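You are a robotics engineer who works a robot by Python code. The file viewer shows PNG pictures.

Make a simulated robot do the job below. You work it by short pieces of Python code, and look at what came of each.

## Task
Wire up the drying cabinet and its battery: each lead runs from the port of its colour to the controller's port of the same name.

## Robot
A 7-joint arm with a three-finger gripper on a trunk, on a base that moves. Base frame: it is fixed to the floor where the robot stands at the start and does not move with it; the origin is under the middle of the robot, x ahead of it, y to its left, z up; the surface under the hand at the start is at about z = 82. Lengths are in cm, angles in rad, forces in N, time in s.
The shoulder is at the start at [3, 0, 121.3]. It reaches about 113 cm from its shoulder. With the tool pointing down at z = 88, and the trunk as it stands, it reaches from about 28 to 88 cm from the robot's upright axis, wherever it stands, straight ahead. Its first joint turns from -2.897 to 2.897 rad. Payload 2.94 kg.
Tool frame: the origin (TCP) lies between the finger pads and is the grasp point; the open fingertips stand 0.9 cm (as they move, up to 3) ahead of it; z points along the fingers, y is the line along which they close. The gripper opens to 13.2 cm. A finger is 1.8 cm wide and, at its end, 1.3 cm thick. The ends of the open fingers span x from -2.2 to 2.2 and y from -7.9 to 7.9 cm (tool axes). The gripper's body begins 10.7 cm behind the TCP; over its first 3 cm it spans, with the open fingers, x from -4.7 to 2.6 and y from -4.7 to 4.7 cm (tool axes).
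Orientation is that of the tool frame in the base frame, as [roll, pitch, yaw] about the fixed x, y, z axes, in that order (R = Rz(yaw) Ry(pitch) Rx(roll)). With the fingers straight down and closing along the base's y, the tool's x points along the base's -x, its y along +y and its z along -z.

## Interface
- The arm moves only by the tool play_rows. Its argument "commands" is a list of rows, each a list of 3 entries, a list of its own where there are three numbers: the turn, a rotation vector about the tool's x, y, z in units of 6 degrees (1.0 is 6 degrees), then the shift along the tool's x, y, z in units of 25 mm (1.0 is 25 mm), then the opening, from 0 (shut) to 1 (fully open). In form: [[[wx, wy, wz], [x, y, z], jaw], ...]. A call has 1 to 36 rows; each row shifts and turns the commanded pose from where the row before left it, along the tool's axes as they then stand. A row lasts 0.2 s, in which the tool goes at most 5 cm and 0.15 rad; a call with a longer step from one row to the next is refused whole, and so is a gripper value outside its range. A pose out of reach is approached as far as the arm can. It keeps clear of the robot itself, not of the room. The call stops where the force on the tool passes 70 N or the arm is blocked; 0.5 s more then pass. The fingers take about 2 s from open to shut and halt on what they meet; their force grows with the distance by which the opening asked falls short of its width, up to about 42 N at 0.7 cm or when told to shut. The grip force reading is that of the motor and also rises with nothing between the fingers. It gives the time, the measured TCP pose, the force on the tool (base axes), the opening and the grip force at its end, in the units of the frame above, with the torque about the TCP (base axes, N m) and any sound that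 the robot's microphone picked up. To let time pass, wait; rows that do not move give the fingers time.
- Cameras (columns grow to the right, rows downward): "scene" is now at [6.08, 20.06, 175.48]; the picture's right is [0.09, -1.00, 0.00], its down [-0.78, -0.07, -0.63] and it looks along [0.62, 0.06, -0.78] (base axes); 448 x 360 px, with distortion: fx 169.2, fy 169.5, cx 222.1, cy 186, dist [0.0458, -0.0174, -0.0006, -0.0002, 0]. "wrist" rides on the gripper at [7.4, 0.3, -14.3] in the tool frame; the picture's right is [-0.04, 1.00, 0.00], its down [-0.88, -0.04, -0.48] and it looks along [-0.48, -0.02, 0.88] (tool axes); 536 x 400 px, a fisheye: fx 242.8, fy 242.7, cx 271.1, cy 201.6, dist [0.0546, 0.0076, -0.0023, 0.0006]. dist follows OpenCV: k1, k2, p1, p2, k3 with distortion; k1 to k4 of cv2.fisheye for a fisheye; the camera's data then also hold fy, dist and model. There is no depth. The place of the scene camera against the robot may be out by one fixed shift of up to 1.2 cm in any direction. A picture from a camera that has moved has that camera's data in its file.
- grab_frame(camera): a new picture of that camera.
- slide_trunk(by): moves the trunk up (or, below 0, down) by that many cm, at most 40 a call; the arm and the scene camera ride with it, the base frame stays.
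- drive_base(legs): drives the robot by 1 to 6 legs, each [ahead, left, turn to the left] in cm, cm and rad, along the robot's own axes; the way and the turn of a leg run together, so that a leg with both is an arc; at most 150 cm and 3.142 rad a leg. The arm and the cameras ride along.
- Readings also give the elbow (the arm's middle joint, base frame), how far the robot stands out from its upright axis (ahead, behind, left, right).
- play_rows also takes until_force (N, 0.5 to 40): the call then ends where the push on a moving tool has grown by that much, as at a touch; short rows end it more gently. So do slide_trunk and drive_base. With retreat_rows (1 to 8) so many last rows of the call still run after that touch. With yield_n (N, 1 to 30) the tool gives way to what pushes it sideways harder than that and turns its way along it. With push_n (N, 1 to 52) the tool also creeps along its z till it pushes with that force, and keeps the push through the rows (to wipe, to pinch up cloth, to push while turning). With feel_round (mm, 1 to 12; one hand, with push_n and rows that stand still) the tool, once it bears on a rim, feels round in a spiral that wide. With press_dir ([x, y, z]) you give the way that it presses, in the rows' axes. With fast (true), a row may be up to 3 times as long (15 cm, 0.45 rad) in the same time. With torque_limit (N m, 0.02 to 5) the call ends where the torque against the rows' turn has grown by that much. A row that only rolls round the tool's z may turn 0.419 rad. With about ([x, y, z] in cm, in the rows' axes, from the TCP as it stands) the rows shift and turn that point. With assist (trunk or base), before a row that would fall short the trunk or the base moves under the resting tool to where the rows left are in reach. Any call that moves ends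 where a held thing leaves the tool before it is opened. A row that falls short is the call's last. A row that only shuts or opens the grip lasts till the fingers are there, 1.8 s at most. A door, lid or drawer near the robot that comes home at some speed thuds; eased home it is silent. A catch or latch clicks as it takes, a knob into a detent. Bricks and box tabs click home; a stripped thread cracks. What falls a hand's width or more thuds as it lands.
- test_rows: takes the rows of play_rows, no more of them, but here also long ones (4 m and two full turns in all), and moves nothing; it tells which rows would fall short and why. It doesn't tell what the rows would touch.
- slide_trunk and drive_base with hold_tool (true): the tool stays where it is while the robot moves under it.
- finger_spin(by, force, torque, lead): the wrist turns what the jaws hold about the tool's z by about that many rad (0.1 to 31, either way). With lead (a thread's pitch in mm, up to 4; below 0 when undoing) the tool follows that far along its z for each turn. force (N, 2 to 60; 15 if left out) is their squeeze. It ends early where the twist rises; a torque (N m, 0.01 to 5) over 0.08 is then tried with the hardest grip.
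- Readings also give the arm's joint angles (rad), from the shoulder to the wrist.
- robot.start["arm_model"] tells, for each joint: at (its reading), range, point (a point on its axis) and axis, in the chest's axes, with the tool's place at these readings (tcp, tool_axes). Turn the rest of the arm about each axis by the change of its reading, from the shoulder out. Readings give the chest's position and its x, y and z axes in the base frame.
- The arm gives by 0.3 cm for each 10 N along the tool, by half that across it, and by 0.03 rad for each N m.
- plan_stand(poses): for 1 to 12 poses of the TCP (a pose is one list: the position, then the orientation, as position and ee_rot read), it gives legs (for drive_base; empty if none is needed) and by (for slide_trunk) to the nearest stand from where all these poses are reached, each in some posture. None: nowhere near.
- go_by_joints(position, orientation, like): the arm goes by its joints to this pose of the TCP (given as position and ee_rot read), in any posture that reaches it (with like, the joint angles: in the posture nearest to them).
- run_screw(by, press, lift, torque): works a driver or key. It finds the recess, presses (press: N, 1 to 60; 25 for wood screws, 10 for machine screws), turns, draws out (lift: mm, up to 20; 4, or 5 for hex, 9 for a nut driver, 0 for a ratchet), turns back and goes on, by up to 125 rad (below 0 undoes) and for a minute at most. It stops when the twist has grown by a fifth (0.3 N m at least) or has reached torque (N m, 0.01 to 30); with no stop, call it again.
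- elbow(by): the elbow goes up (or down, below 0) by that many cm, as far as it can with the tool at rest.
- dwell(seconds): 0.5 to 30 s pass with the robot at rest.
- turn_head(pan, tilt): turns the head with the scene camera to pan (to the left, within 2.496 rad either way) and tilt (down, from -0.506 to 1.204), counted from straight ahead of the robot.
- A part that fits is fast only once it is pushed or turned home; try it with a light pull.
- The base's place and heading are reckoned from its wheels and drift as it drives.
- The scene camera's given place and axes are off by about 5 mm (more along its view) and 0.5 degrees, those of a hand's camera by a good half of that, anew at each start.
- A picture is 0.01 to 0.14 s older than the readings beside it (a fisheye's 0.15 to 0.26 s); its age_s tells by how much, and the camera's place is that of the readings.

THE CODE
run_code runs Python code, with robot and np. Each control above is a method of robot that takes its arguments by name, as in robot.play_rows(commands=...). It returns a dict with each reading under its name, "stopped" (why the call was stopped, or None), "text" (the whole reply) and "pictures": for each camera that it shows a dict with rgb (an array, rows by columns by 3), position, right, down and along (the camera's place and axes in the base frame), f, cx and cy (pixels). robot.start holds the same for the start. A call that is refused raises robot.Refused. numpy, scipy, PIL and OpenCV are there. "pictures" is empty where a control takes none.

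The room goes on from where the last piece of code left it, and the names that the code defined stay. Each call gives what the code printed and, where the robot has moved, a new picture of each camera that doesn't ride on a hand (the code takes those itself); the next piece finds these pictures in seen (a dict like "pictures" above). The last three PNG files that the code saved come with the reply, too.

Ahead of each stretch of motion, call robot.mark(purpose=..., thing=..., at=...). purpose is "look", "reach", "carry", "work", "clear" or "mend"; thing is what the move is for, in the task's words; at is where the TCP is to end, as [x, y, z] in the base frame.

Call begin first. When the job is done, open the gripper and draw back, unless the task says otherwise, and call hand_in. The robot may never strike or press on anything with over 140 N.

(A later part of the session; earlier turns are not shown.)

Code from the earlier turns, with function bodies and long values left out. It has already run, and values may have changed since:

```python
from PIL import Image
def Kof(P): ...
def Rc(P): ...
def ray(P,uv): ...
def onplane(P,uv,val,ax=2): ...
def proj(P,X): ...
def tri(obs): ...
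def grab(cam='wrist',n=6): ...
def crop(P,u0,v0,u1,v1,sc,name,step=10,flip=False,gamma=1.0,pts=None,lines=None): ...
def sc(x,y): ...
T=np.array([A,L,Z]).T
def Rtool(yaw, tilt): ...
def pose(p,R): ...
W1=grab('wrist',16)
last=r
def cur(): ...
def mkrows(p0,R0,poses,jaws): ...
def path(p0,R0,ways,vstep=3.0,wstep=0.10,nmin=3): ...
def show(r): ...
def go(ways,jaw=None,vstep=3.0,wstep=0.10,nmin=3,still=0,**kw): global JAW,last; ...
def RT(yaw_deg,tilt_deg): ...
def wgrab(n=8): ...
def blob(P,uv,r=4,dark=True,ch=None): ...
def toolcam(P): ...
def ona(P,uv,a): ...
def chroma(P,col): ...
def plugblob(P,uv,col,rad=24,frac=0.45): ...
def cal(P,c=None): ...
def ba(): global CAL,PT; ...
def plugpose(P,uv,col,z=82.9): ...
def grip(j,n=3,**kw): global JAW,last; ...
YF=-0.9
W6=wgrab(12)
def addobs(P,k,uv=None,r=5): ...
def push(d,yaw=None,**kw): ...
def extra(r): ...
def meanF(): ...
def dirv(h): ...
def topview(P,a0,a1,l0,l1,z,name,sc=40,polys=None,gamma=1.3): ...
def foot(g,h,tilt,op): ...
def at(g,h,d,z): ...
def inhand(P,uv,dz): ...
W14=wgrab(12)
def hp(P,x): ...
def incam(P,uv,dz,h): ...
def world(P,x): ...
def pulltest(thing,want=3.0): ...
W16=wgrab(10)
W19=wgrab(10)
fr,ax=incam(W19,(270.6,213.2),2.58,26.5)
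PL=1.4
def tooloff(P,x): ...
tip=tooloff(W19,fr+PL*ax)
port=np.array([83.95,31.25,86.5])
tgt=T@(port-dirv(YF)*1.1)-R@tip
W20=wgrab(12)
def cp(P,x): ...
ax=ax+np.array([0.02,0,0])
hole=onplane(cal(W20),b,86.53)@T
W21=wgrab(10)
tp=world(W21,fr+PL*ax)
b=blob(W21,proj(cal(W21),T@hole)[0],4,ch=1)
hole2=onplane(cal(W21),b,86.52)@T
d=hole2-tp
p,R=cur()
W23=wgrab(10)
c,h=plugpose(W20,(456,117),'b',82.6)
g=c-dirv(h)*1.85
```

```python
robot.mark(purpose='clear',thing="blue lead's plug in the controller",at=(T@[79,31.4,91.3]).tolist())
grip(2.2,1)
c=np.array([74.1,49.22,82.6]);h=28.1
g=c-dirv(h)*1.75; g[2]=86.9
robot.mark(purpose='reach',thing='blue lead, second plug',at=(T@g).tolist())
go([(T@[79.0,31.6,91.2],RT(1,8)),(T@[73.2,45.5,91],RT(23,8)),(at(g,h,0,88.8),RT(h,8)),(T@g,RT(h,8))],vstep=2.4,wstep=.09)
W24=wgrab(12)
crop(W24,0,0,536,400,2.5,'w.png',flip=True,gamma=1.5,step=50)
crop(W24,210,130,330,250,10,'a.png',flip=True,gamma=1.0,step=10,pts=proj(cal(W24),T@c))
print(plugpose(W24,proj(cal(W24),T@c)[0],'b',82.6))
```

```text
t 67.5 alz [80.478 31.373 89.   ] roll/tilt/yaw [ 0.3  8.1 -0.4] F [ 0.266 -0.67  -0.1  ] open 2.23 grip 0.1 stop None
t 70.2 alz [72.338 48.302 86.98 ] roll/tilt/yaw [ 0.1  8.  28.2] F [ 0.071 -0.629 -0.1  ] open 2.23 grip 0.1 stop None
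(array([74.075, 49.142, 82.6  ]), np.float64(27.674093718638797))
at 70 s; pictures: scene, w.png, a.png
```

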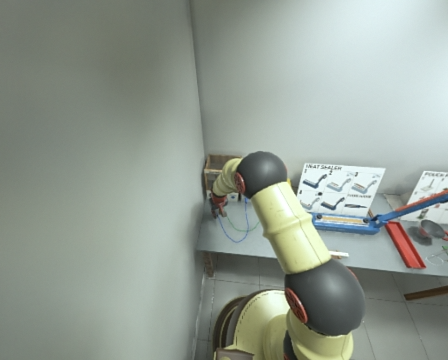

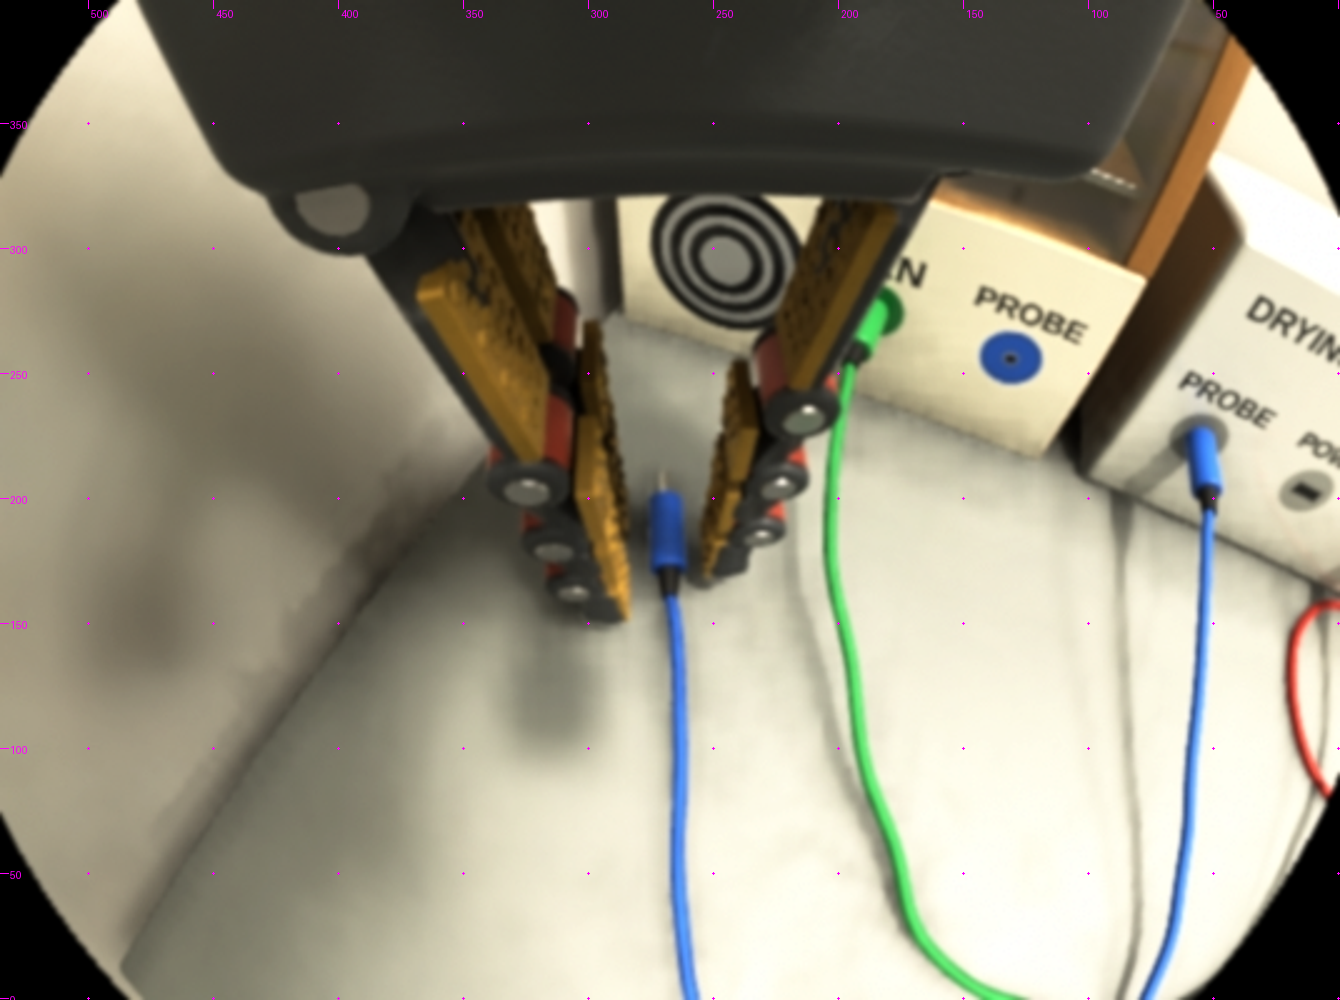

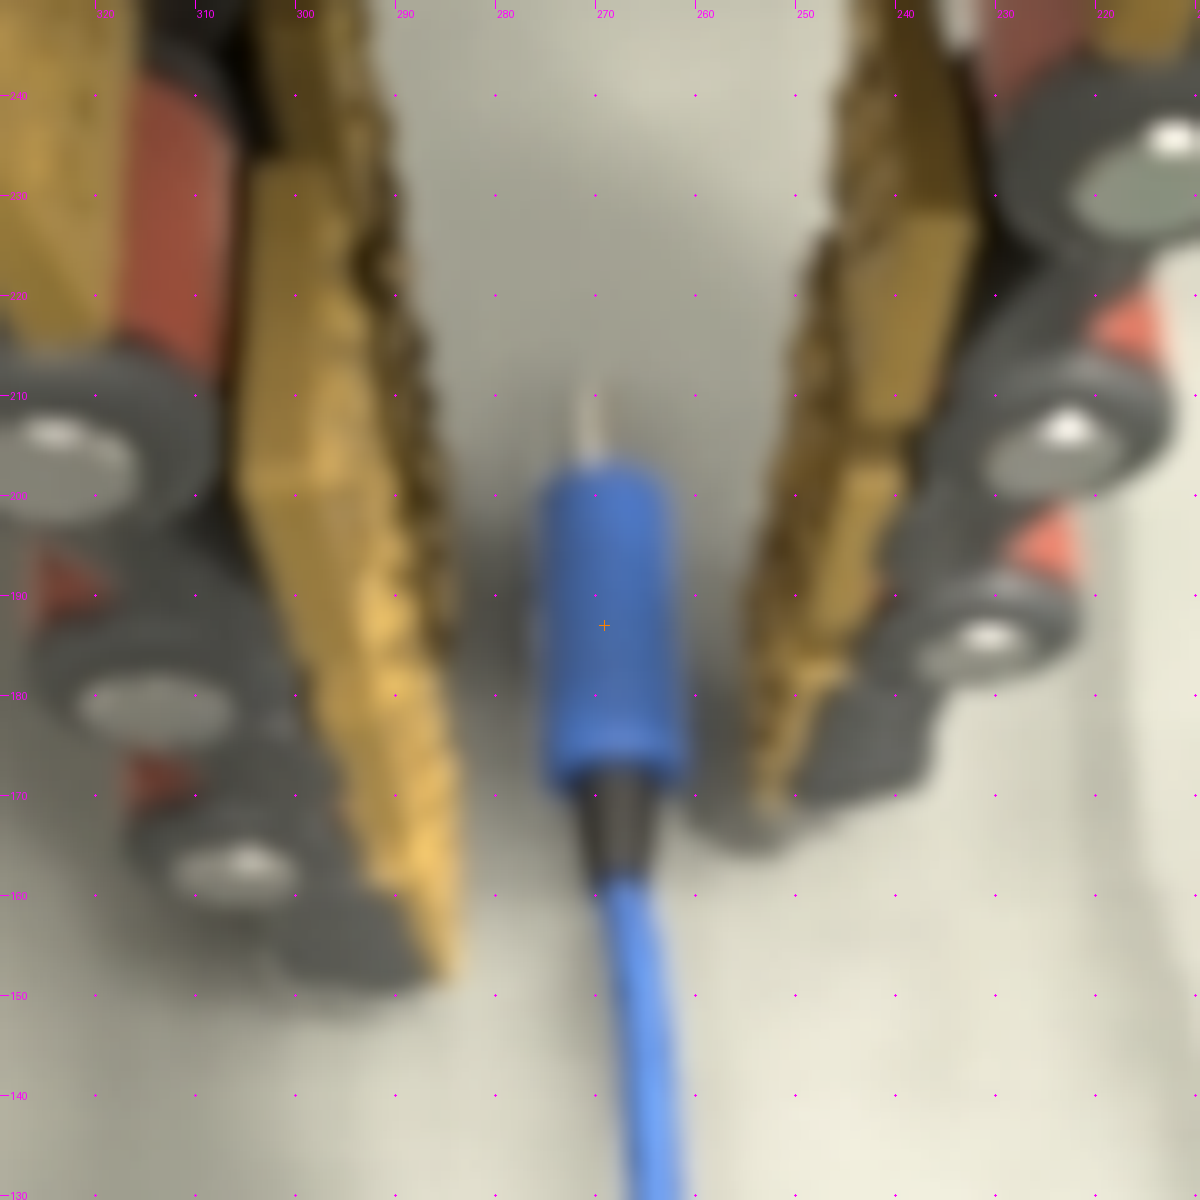

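```python
c,h=plugpose(W24,(268.5,187),'b',82.6); h=28.0
g=c-dirv(h)*1.9; g[2]=84.9
robot.mark(purpose='reach',thing='blue lead, second plug',at=(T@g).tolist())
R=RT(h,8)
go([(T@g,R)],vstep=0.3,until_force=3,still=1);extra(last)
W25=wgrab(8)
m,_,_=plugblob(W25,(270,198),'b');print(m)
crop(W25,210,130,330,250,10,'a.png',flip=True,gamma=1.0,step=10)
if last['position'][2]<85.3 and 197<m[1]<202.5:
    grip(0,2);extra(last)
    W26=wgrab(8)
    crop(W26,225,160,315,260,12,'b.png',flip=True,gamma=1.0,step=10)
```

```text
t 72.5 alz [72.505 48.174 85.23 ] roll/tilt/yaw [ 0.2  8.  28.2] F [0.831 0.539 1.8  ] open 2.23 grip 0.1 stop stopped in row 9: the force on the tool changed by as much as was asked; the commanded pose now lies on the row's line, as far along as the tool got
['wrist_torque: [-0.02, 0.0, 0.04]', "stopped in row 9: the force on the tool changed by as much as was asked; the commanded pose now lies on the row's line, as far along as the tool got"]
[271.012 196.608]
at 72 s; pictures: scene, a.png
```

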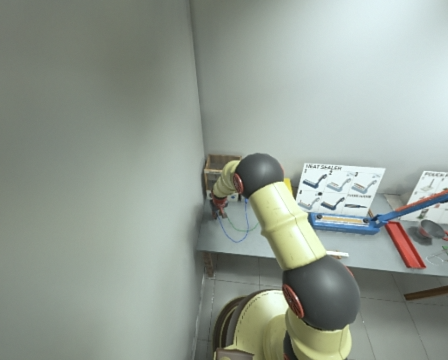

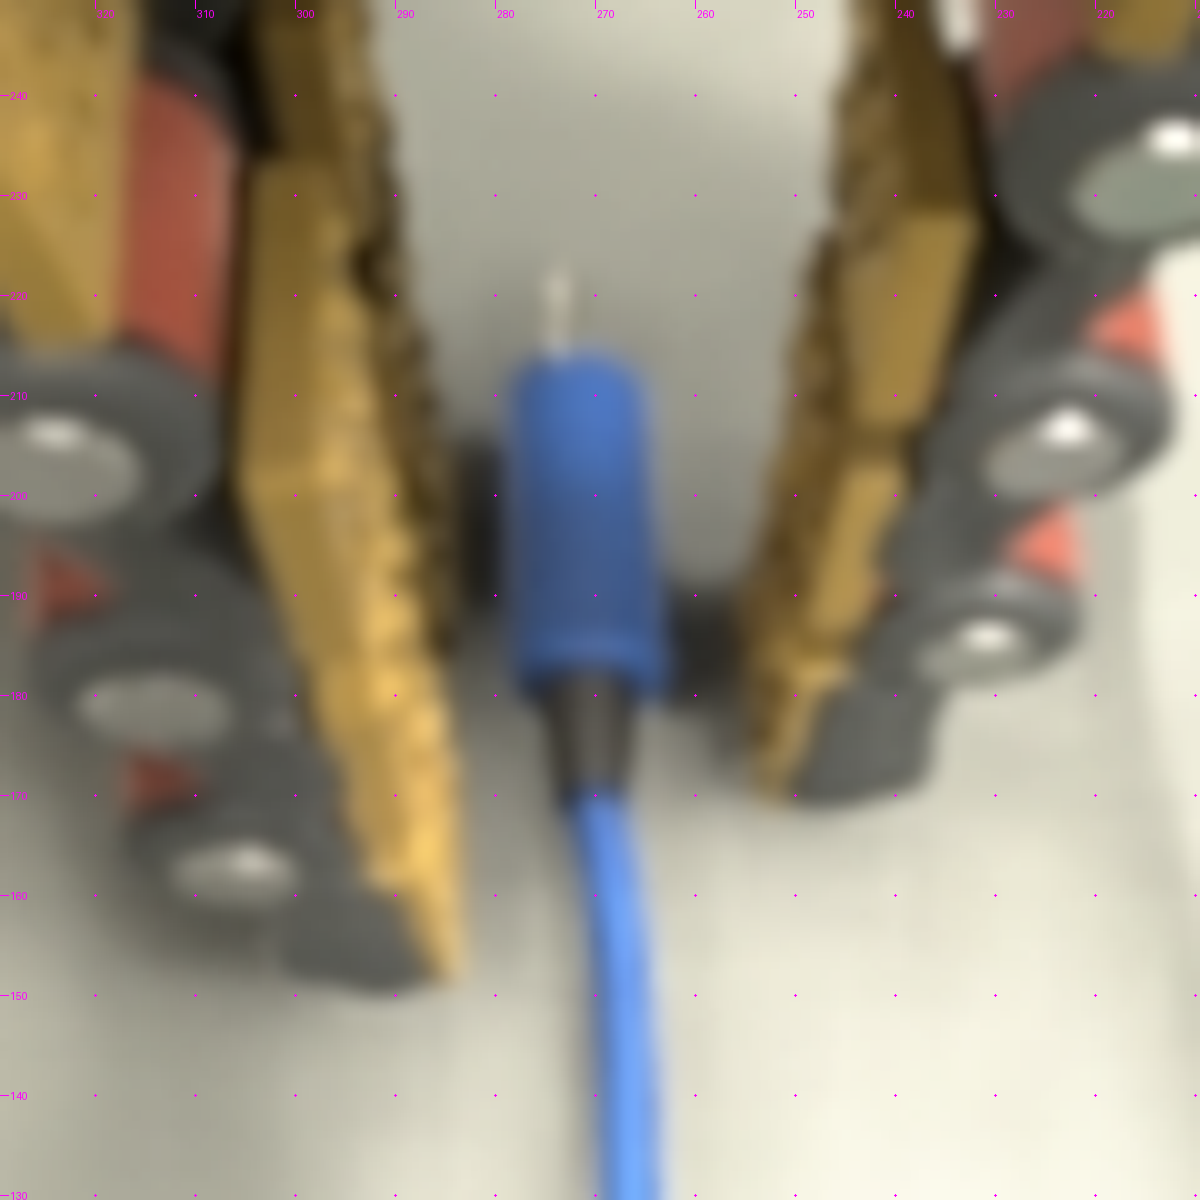

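```python
p,R=cur()
go([(p+T@(dirv(h)*-0.25+dirv(h+90)*0.08+[0,0,0.02]),R)],jaw=0,nmin=1,still=4);extra(last)
W26=wgrab(10)
crop(W26,225,160,315,260,12,'b.png',flip=True,gamma=1.0,step=10)
for P in (W14,W20,W23,W24):
    Q=cal(P);b=blob(P,proj(Q,T@[84.15,39.7,86.5])[0],4,ch=2);print(onplane(Q,b,86.5)@T)
```

```text
t 73.7 alz [72.34  48.117 85.17 ] roll/tilt/yaw [ 0.2  7.9 28.2] F [-0.154  0.237  0.6  ] open 1.19 grip 41.5 stop None
['mean force: [0.05, 0.01, 0.07]', 'wrist_torque: [-0.02, 0.0, 0.01]']
[84.996 39.963 86.5  ]
[84.233 39.839 86.5  ]
[84.048 39.618 86.5  ]
[84.129 39.649 86.5  ]
at 74 s; pictures: scene, b.png
```

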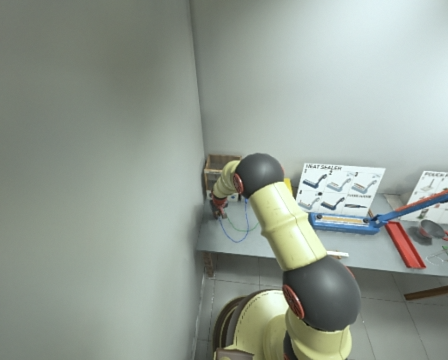

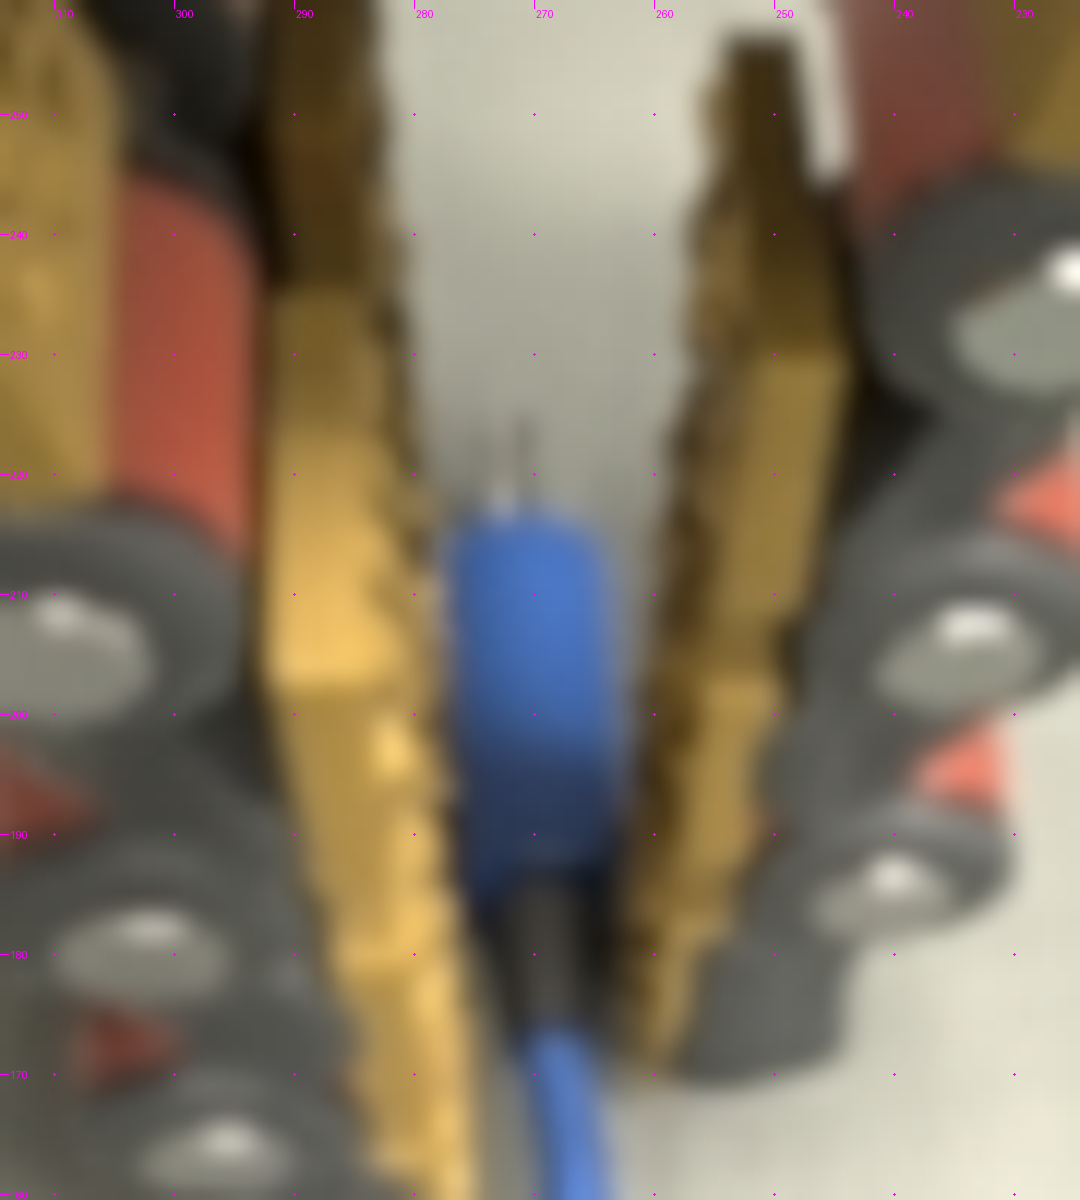

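```python
fr,ax=incam(W26,(270.8,211.4),2.56,28.6); PL=1.4
tip=tooloff(W26,fr+PL*ax)
R=RT(YF,9.3); port=np.array([84.15,39.7,86.5]); print(T.T@R@tooloff(W26,fr))
tgt=T@(port-dirv(YF)*0.8)-R@tip
robot.mark(purpose='carry',thing="blue lead's plug to the cabinet's PROBE port",at=tgt.tolist())
go([(T@[72.5,47.9,88.8],RT(25,8)),(T@[73.8,44,90.4],RT(12,8.5)),(T@[76.6,40.1,89.4],RT(1,9.2)),(tgt,R)],vstep=1.8,wstep=.08)
W27=wgrab(12)
crop(W27,0,0,536,400,2.5,'w.png',flip=True,gamma=1.5,step=50)
tp=world(W27,fr+PL*ax); b=blob(W27,proj(cal(W27),T@port)[0],4,ch=2)
crop(W27,225,160,315,260,12,'a.png',flip=True,gamma=1.0,step=10,pts=[b,cp(W27,fr+PL*ax)])
hole=onplane(cal(W27),b,86.5)@T
print(b,tp,hole,ona(cal(W27),b,84.15), Rc(cal(W27))@ax@T)
```

```text
[ 3.448  0.037 -2.476]
t 76.2 alz [78.421 39.807 89.05 ] roll/tilt/yaw [ 0.2  9.5 -0.7] F [-0.237 -0.154  0.5  ] open 1.19 grip 41.7 stop None
[272.001 230.664] [83.346 39.668 86.665] [84.345 39.656 86.5  ] [84.15  39.663 86.695] [ 1.    -0.003  0.029]
at 76 s; pictures: scene, w.png, a.png
```

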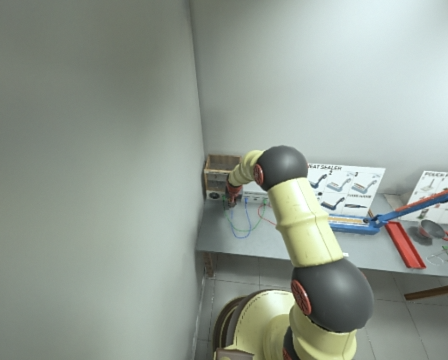

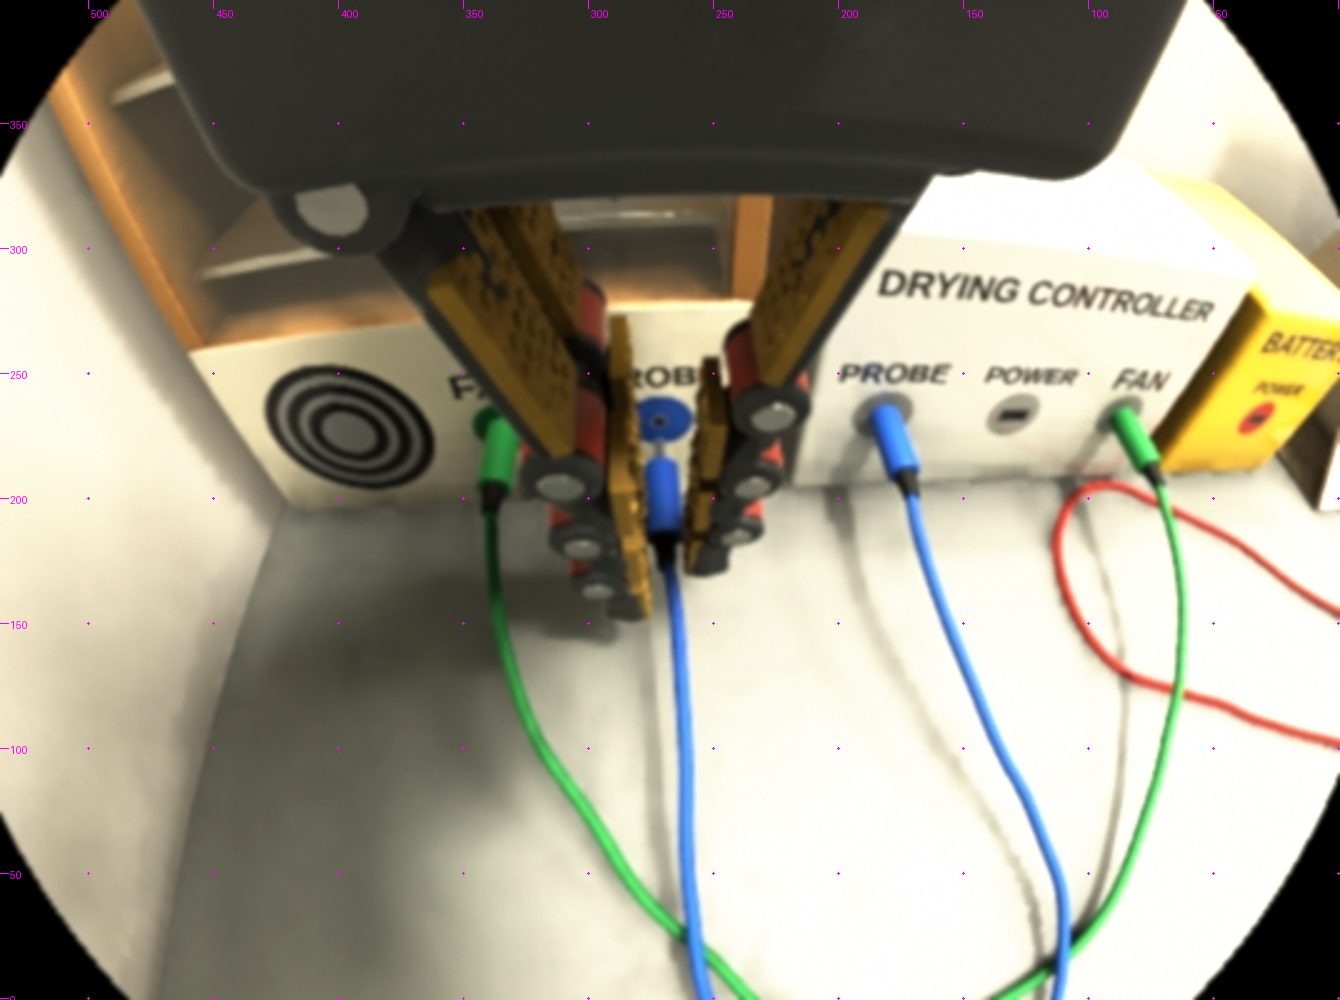

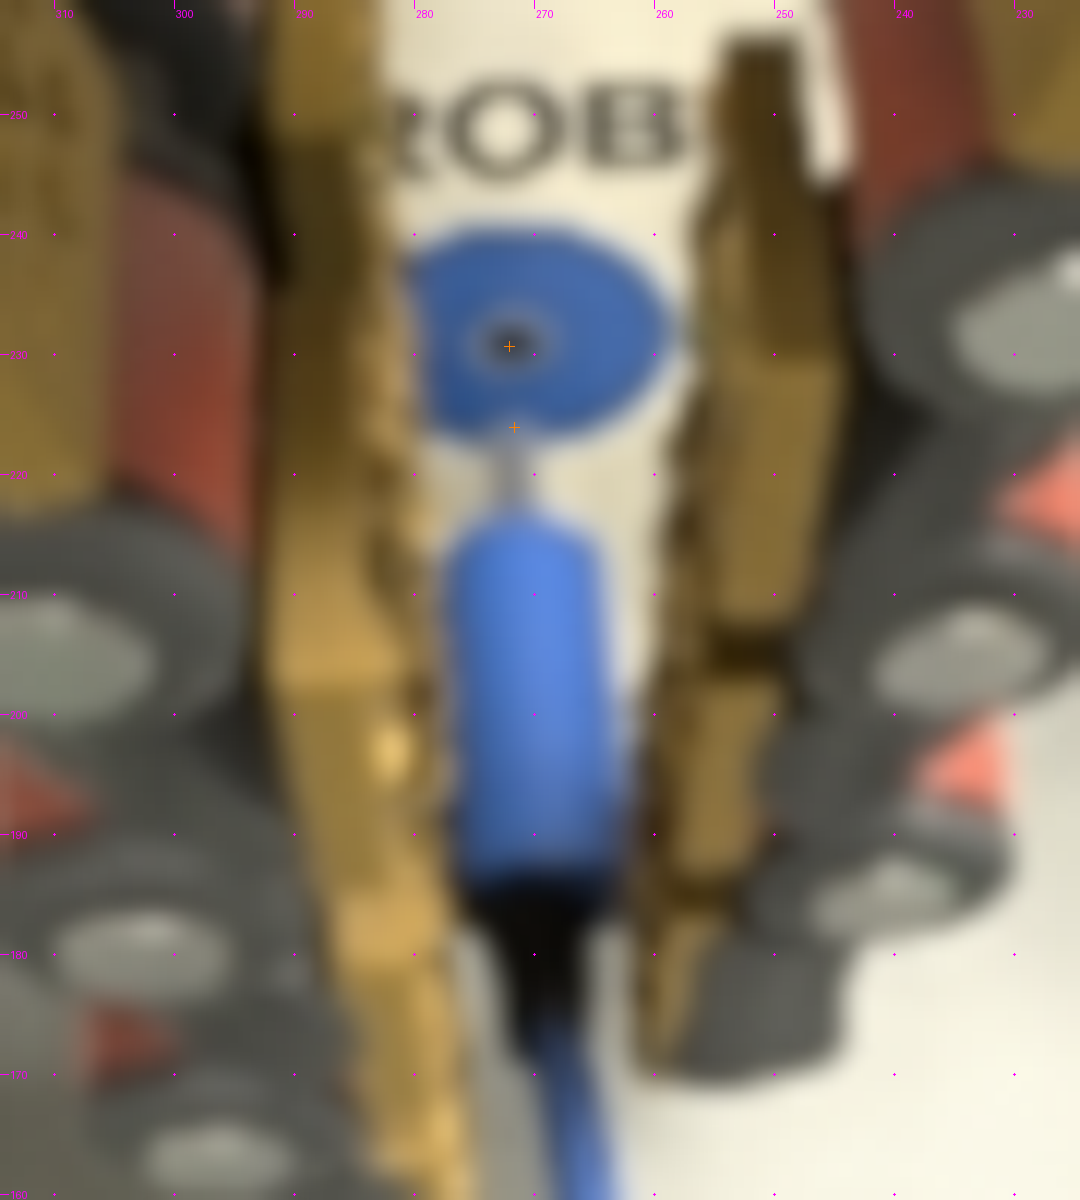

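```python
hole=onplane(cal(W27),b,86.6)@T
d=hole-tp; p,R=cur()
robot.mark(purpose='work',thing="blue lead's plug into the cabinet's PROBE port",at=(p+T@(d+dirv(YF)*PL)).tolist())
go([(p+T@(d-dirv(YF)*.3),R),(p+T@(d+dirv(YF)*PL),R)],vstep=0.2,until_force=4);extra(last)
W28=wgrab(10); print('tip',world(W28,fr+PL*ax))
crop(W28,225,160,315,260,12,'b.png',flip=True,gamma=1.0,step=10)
```

```text
t 78.7 alz [80.094 39.645 88.88 ] roll/tilt/yaw [ 0.1  9.5 -0.7] F [ 2.864  0.003 -2.   ] open 1.19 grip 41.9 stop stopped in row 10: the force on the tool changed by as much as was asked; the commanded pose now lies on the row's line, as far along as the tool got
['wrist_torque: [0.03, 0.0, -0.01]', "stopped in row 10: the force on the tool changed by as much as was asked; the commanded pose now lies on the row's line, as far along as the tool got"]
tip [84.798 39.621 86.421]
at 79 s; pictures: scene, b.png
```

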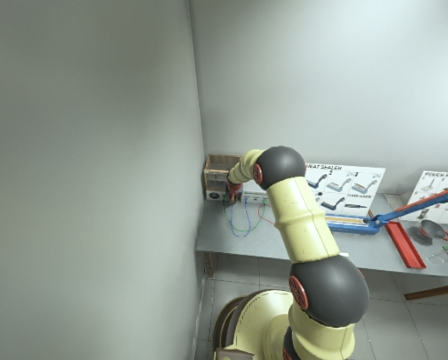

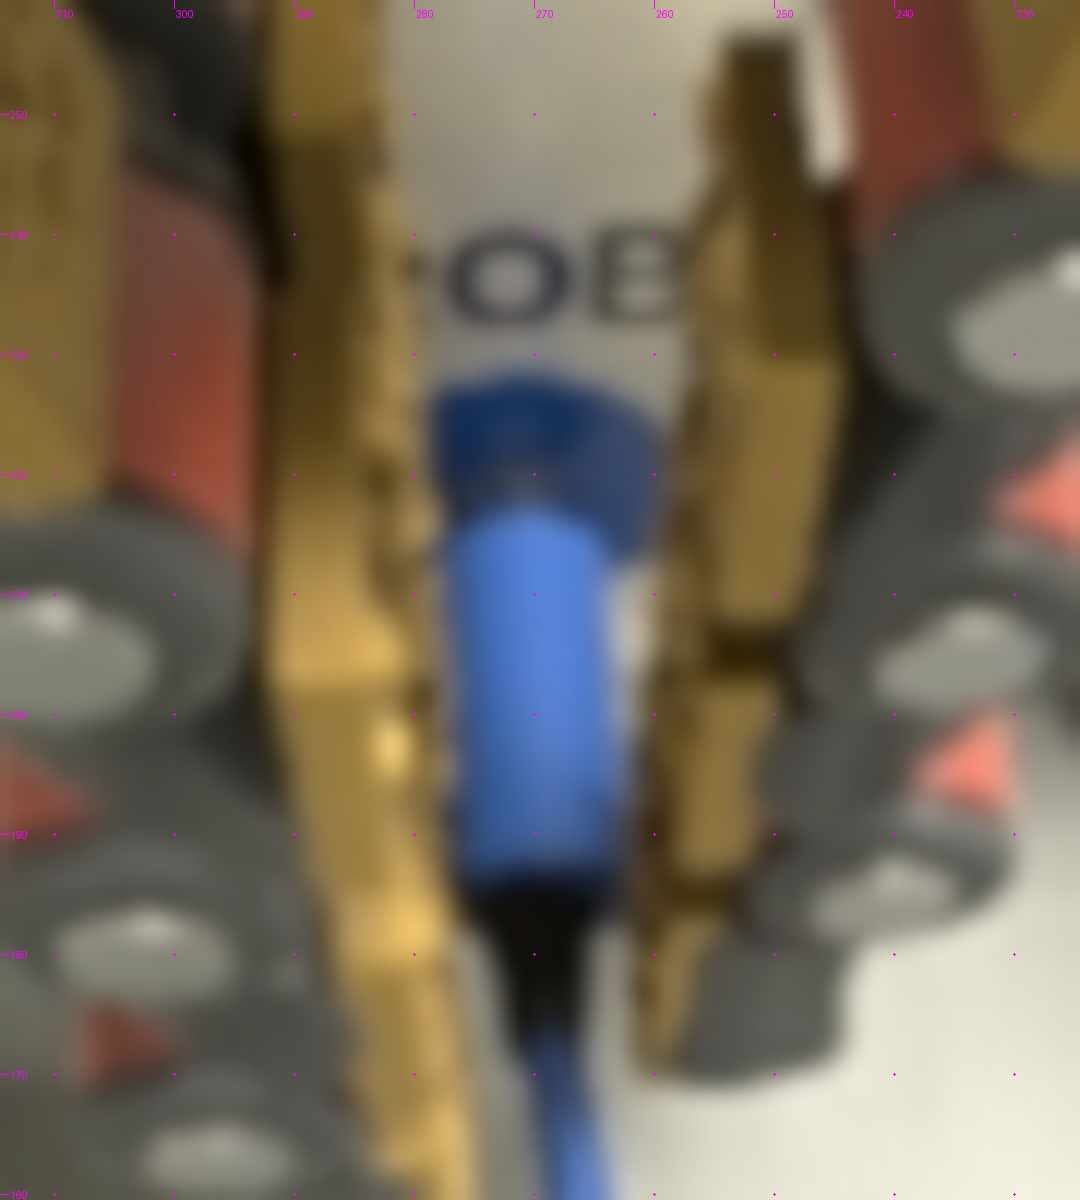

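```python
push(1.35,vstep=0.15,until_force=18,still=3); extra(last); print(meanF())
if 'snap' in last['text'] or 'click' in last['text']: pulltest("the blue lead's plug",3.5)
W29=wgrab(10)
crop(W29,225,160,315,260,12,'a.png',flip=True,gamma=1.0,step=10)
print('front',world(W29,fr))
topview(W6,60,80,-6,16,83.0,'b.png',sc=50,gamma=2)
topview(W1,46,95,-25,35,83.0,'c.png',sc=20,gamma=2.5)
```

```text
t 81.5 alz [80.477 39.665 88.79 ] roll/tilt/yaw [ 0.   8.7 -0.4] F [-2.104  1.164  0.9  ] open 1.19 grip 41.8 stop stopped in row 11: the force on the tool changed by as much as was asked; the commanded pose now lies on the row's line, as far along as the tool got
['wrist_torque: [0.04, 0.08, 0.06]', "stopped in row 11: the force on the tool changed by as much as was asked; the commanded pose now lies on the row's line, as far along as the tool got"]
[-2.104  1.164  0.9  ]
front [83.835 39.638 86.176]
at 82 s; pictures: scene, a.png, b.png, c.png
```

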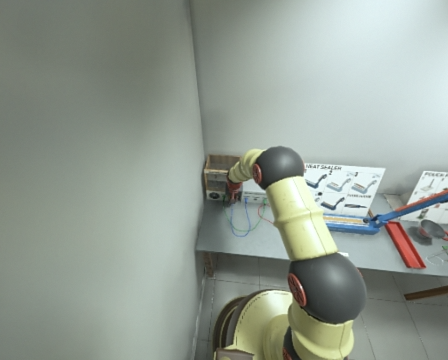

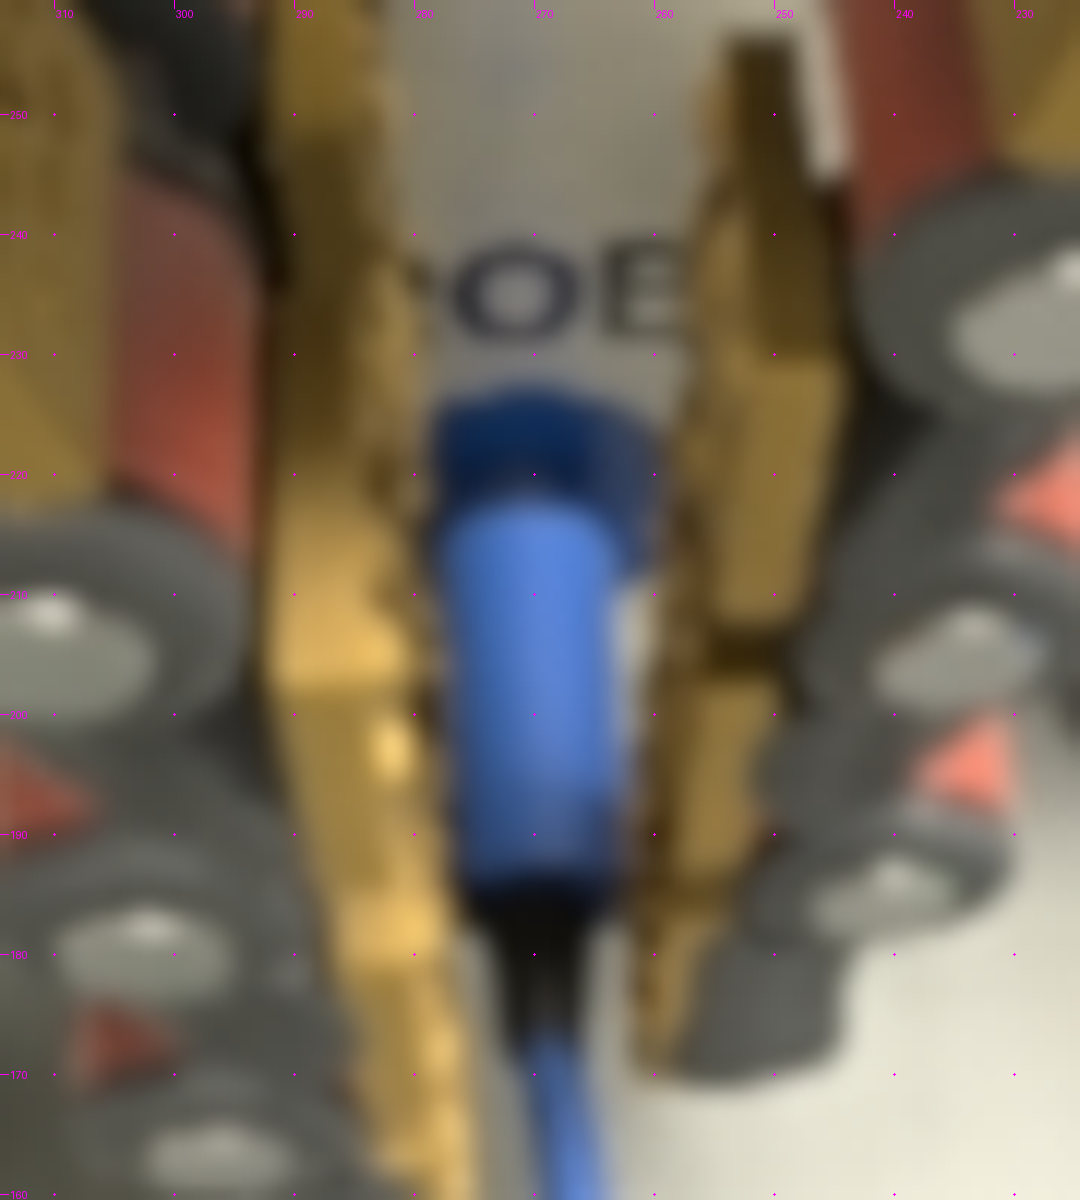

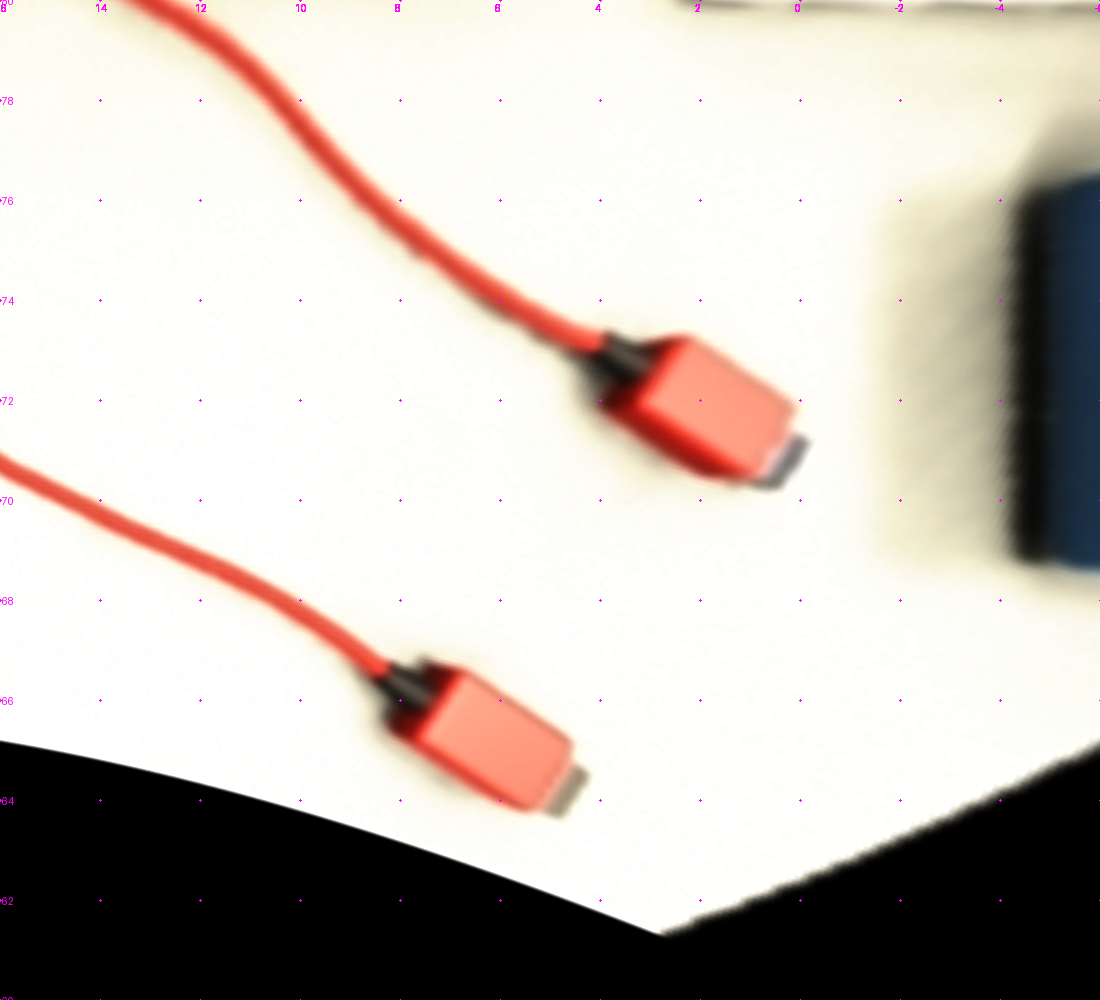

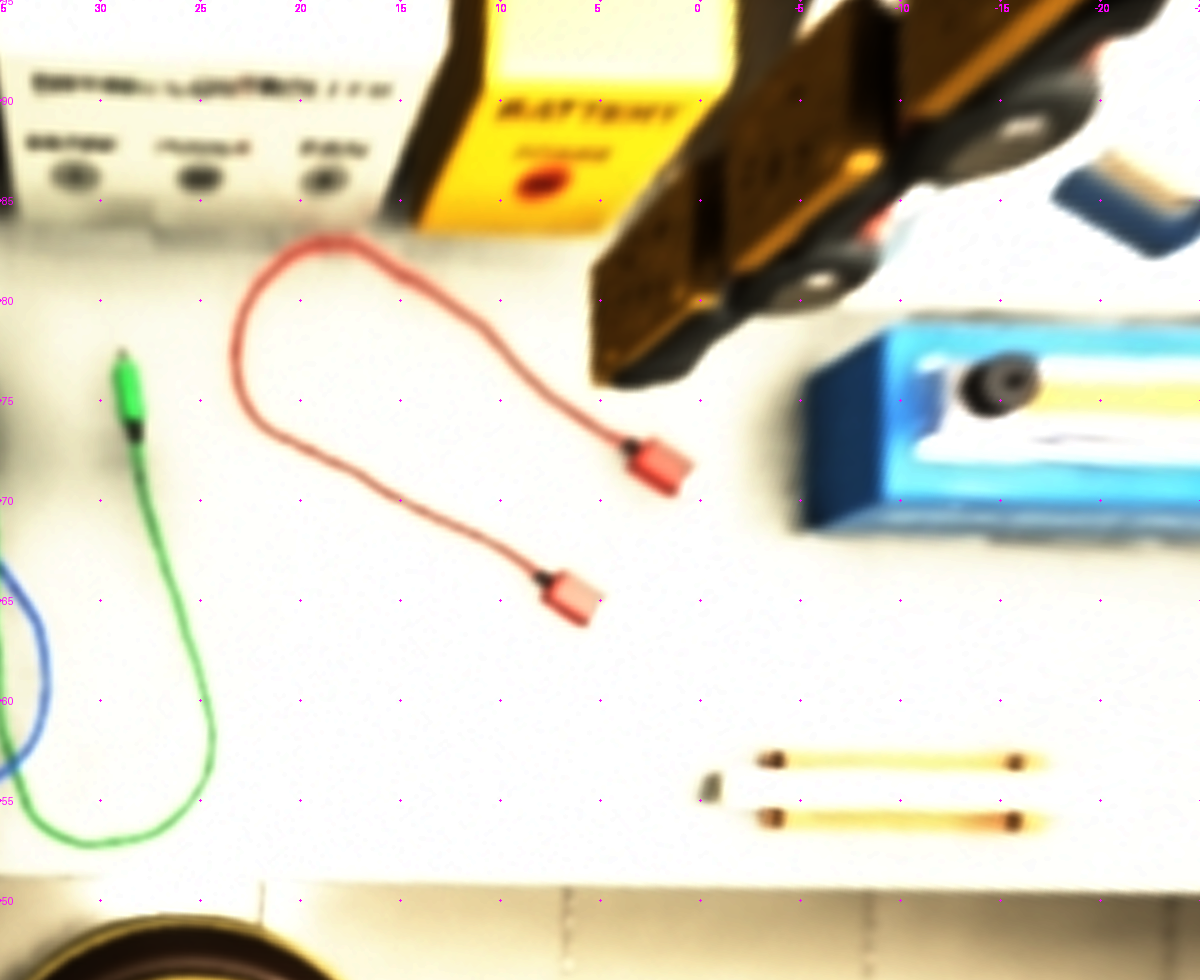

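```python
for nm,P,top in(('27',W27,241.0),('28',W28,228.3),('29',W29,227.3)):
    Q=cal(P)
    print(nm,'ringtop',ona(Q,(271,top),84.22),'front',world(P,fr),'rear',world(P,fr-2.4*ax))
    uv=proj(Q,T@[83.85,25.5,86.5])[0]; b=blob(P,uv,7,ch=1); print('   pow',b,ona(Q,b,83.9),onplane(Q,b,86.5)@T)
    uv=proj(Q,T@[83.7,9.55,86.5])[0]; b=blob(P,uv,4,ch=0); print('   bat',b,ona(Q,b,83.7),onplane(Q,b,86.5)@T)
print('ref seated',ona(cal(W16),(270.5,221.5),84.27),ona(cal(W23),(270,223.7),83.915))
ims=[Image.fromarray(P['rgb'][165:245,250:290]).resize((480,960),Image.BICUBIC).rotate(180) for P in(W27,W28,W29)]
I=Image.new('RGB',(1440,960));[I.paste(m,(480*i,0)) for i,m in enumerate(ims)];I.save('a.png')
crop(W29,0,0,536,400,2.5,'w.png',flip=True,gamma=1.5,step=50)
S2=grab('scene',10);crop(S2,195,145,295,255,10,'s.png')
```

```text
27 ringtop [84.22  39.553 87.877] front [81.947 39.672 86.624] rear [79.548 39.679 86.555]
   pow [130.093 233.339] [83.9   25.601 86.763] [84.16 25.35 86.5 ]
   bat [ 32.678 231.762] [83.7    9.797 86.737] [83.93   9.327 86.5  ]
28 ringtop [84.22  39.588 87.558] front [83.399 39.629 86.383] rear [81.    39.643 86.317]
   pow [123.602 222.119] [83.9   25.418 86.433] [83.841 25.482 86.5  ]
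   bat [ 25.662 222.796] [83.7    9.339 86.387] [83.602  9.564 86.5  ]
29 ringtop [84.22  39.622 87.7  ] front [83.835 39.638 86.176] rear [81.435 39.643 86.143]
   pow [121.317 220.501] [83.9   25.572 86.565] [83.955 25.509 86.5  ]
   bat [ 23.278 221.033] [83.7    9.696 86.527] [83.722  9.643 86.5  ]
ref seated [84.27  45.29  87.734] [83.915 31.201 87.714]
at 82 s; pictures: a.png, w.png, s.png
```

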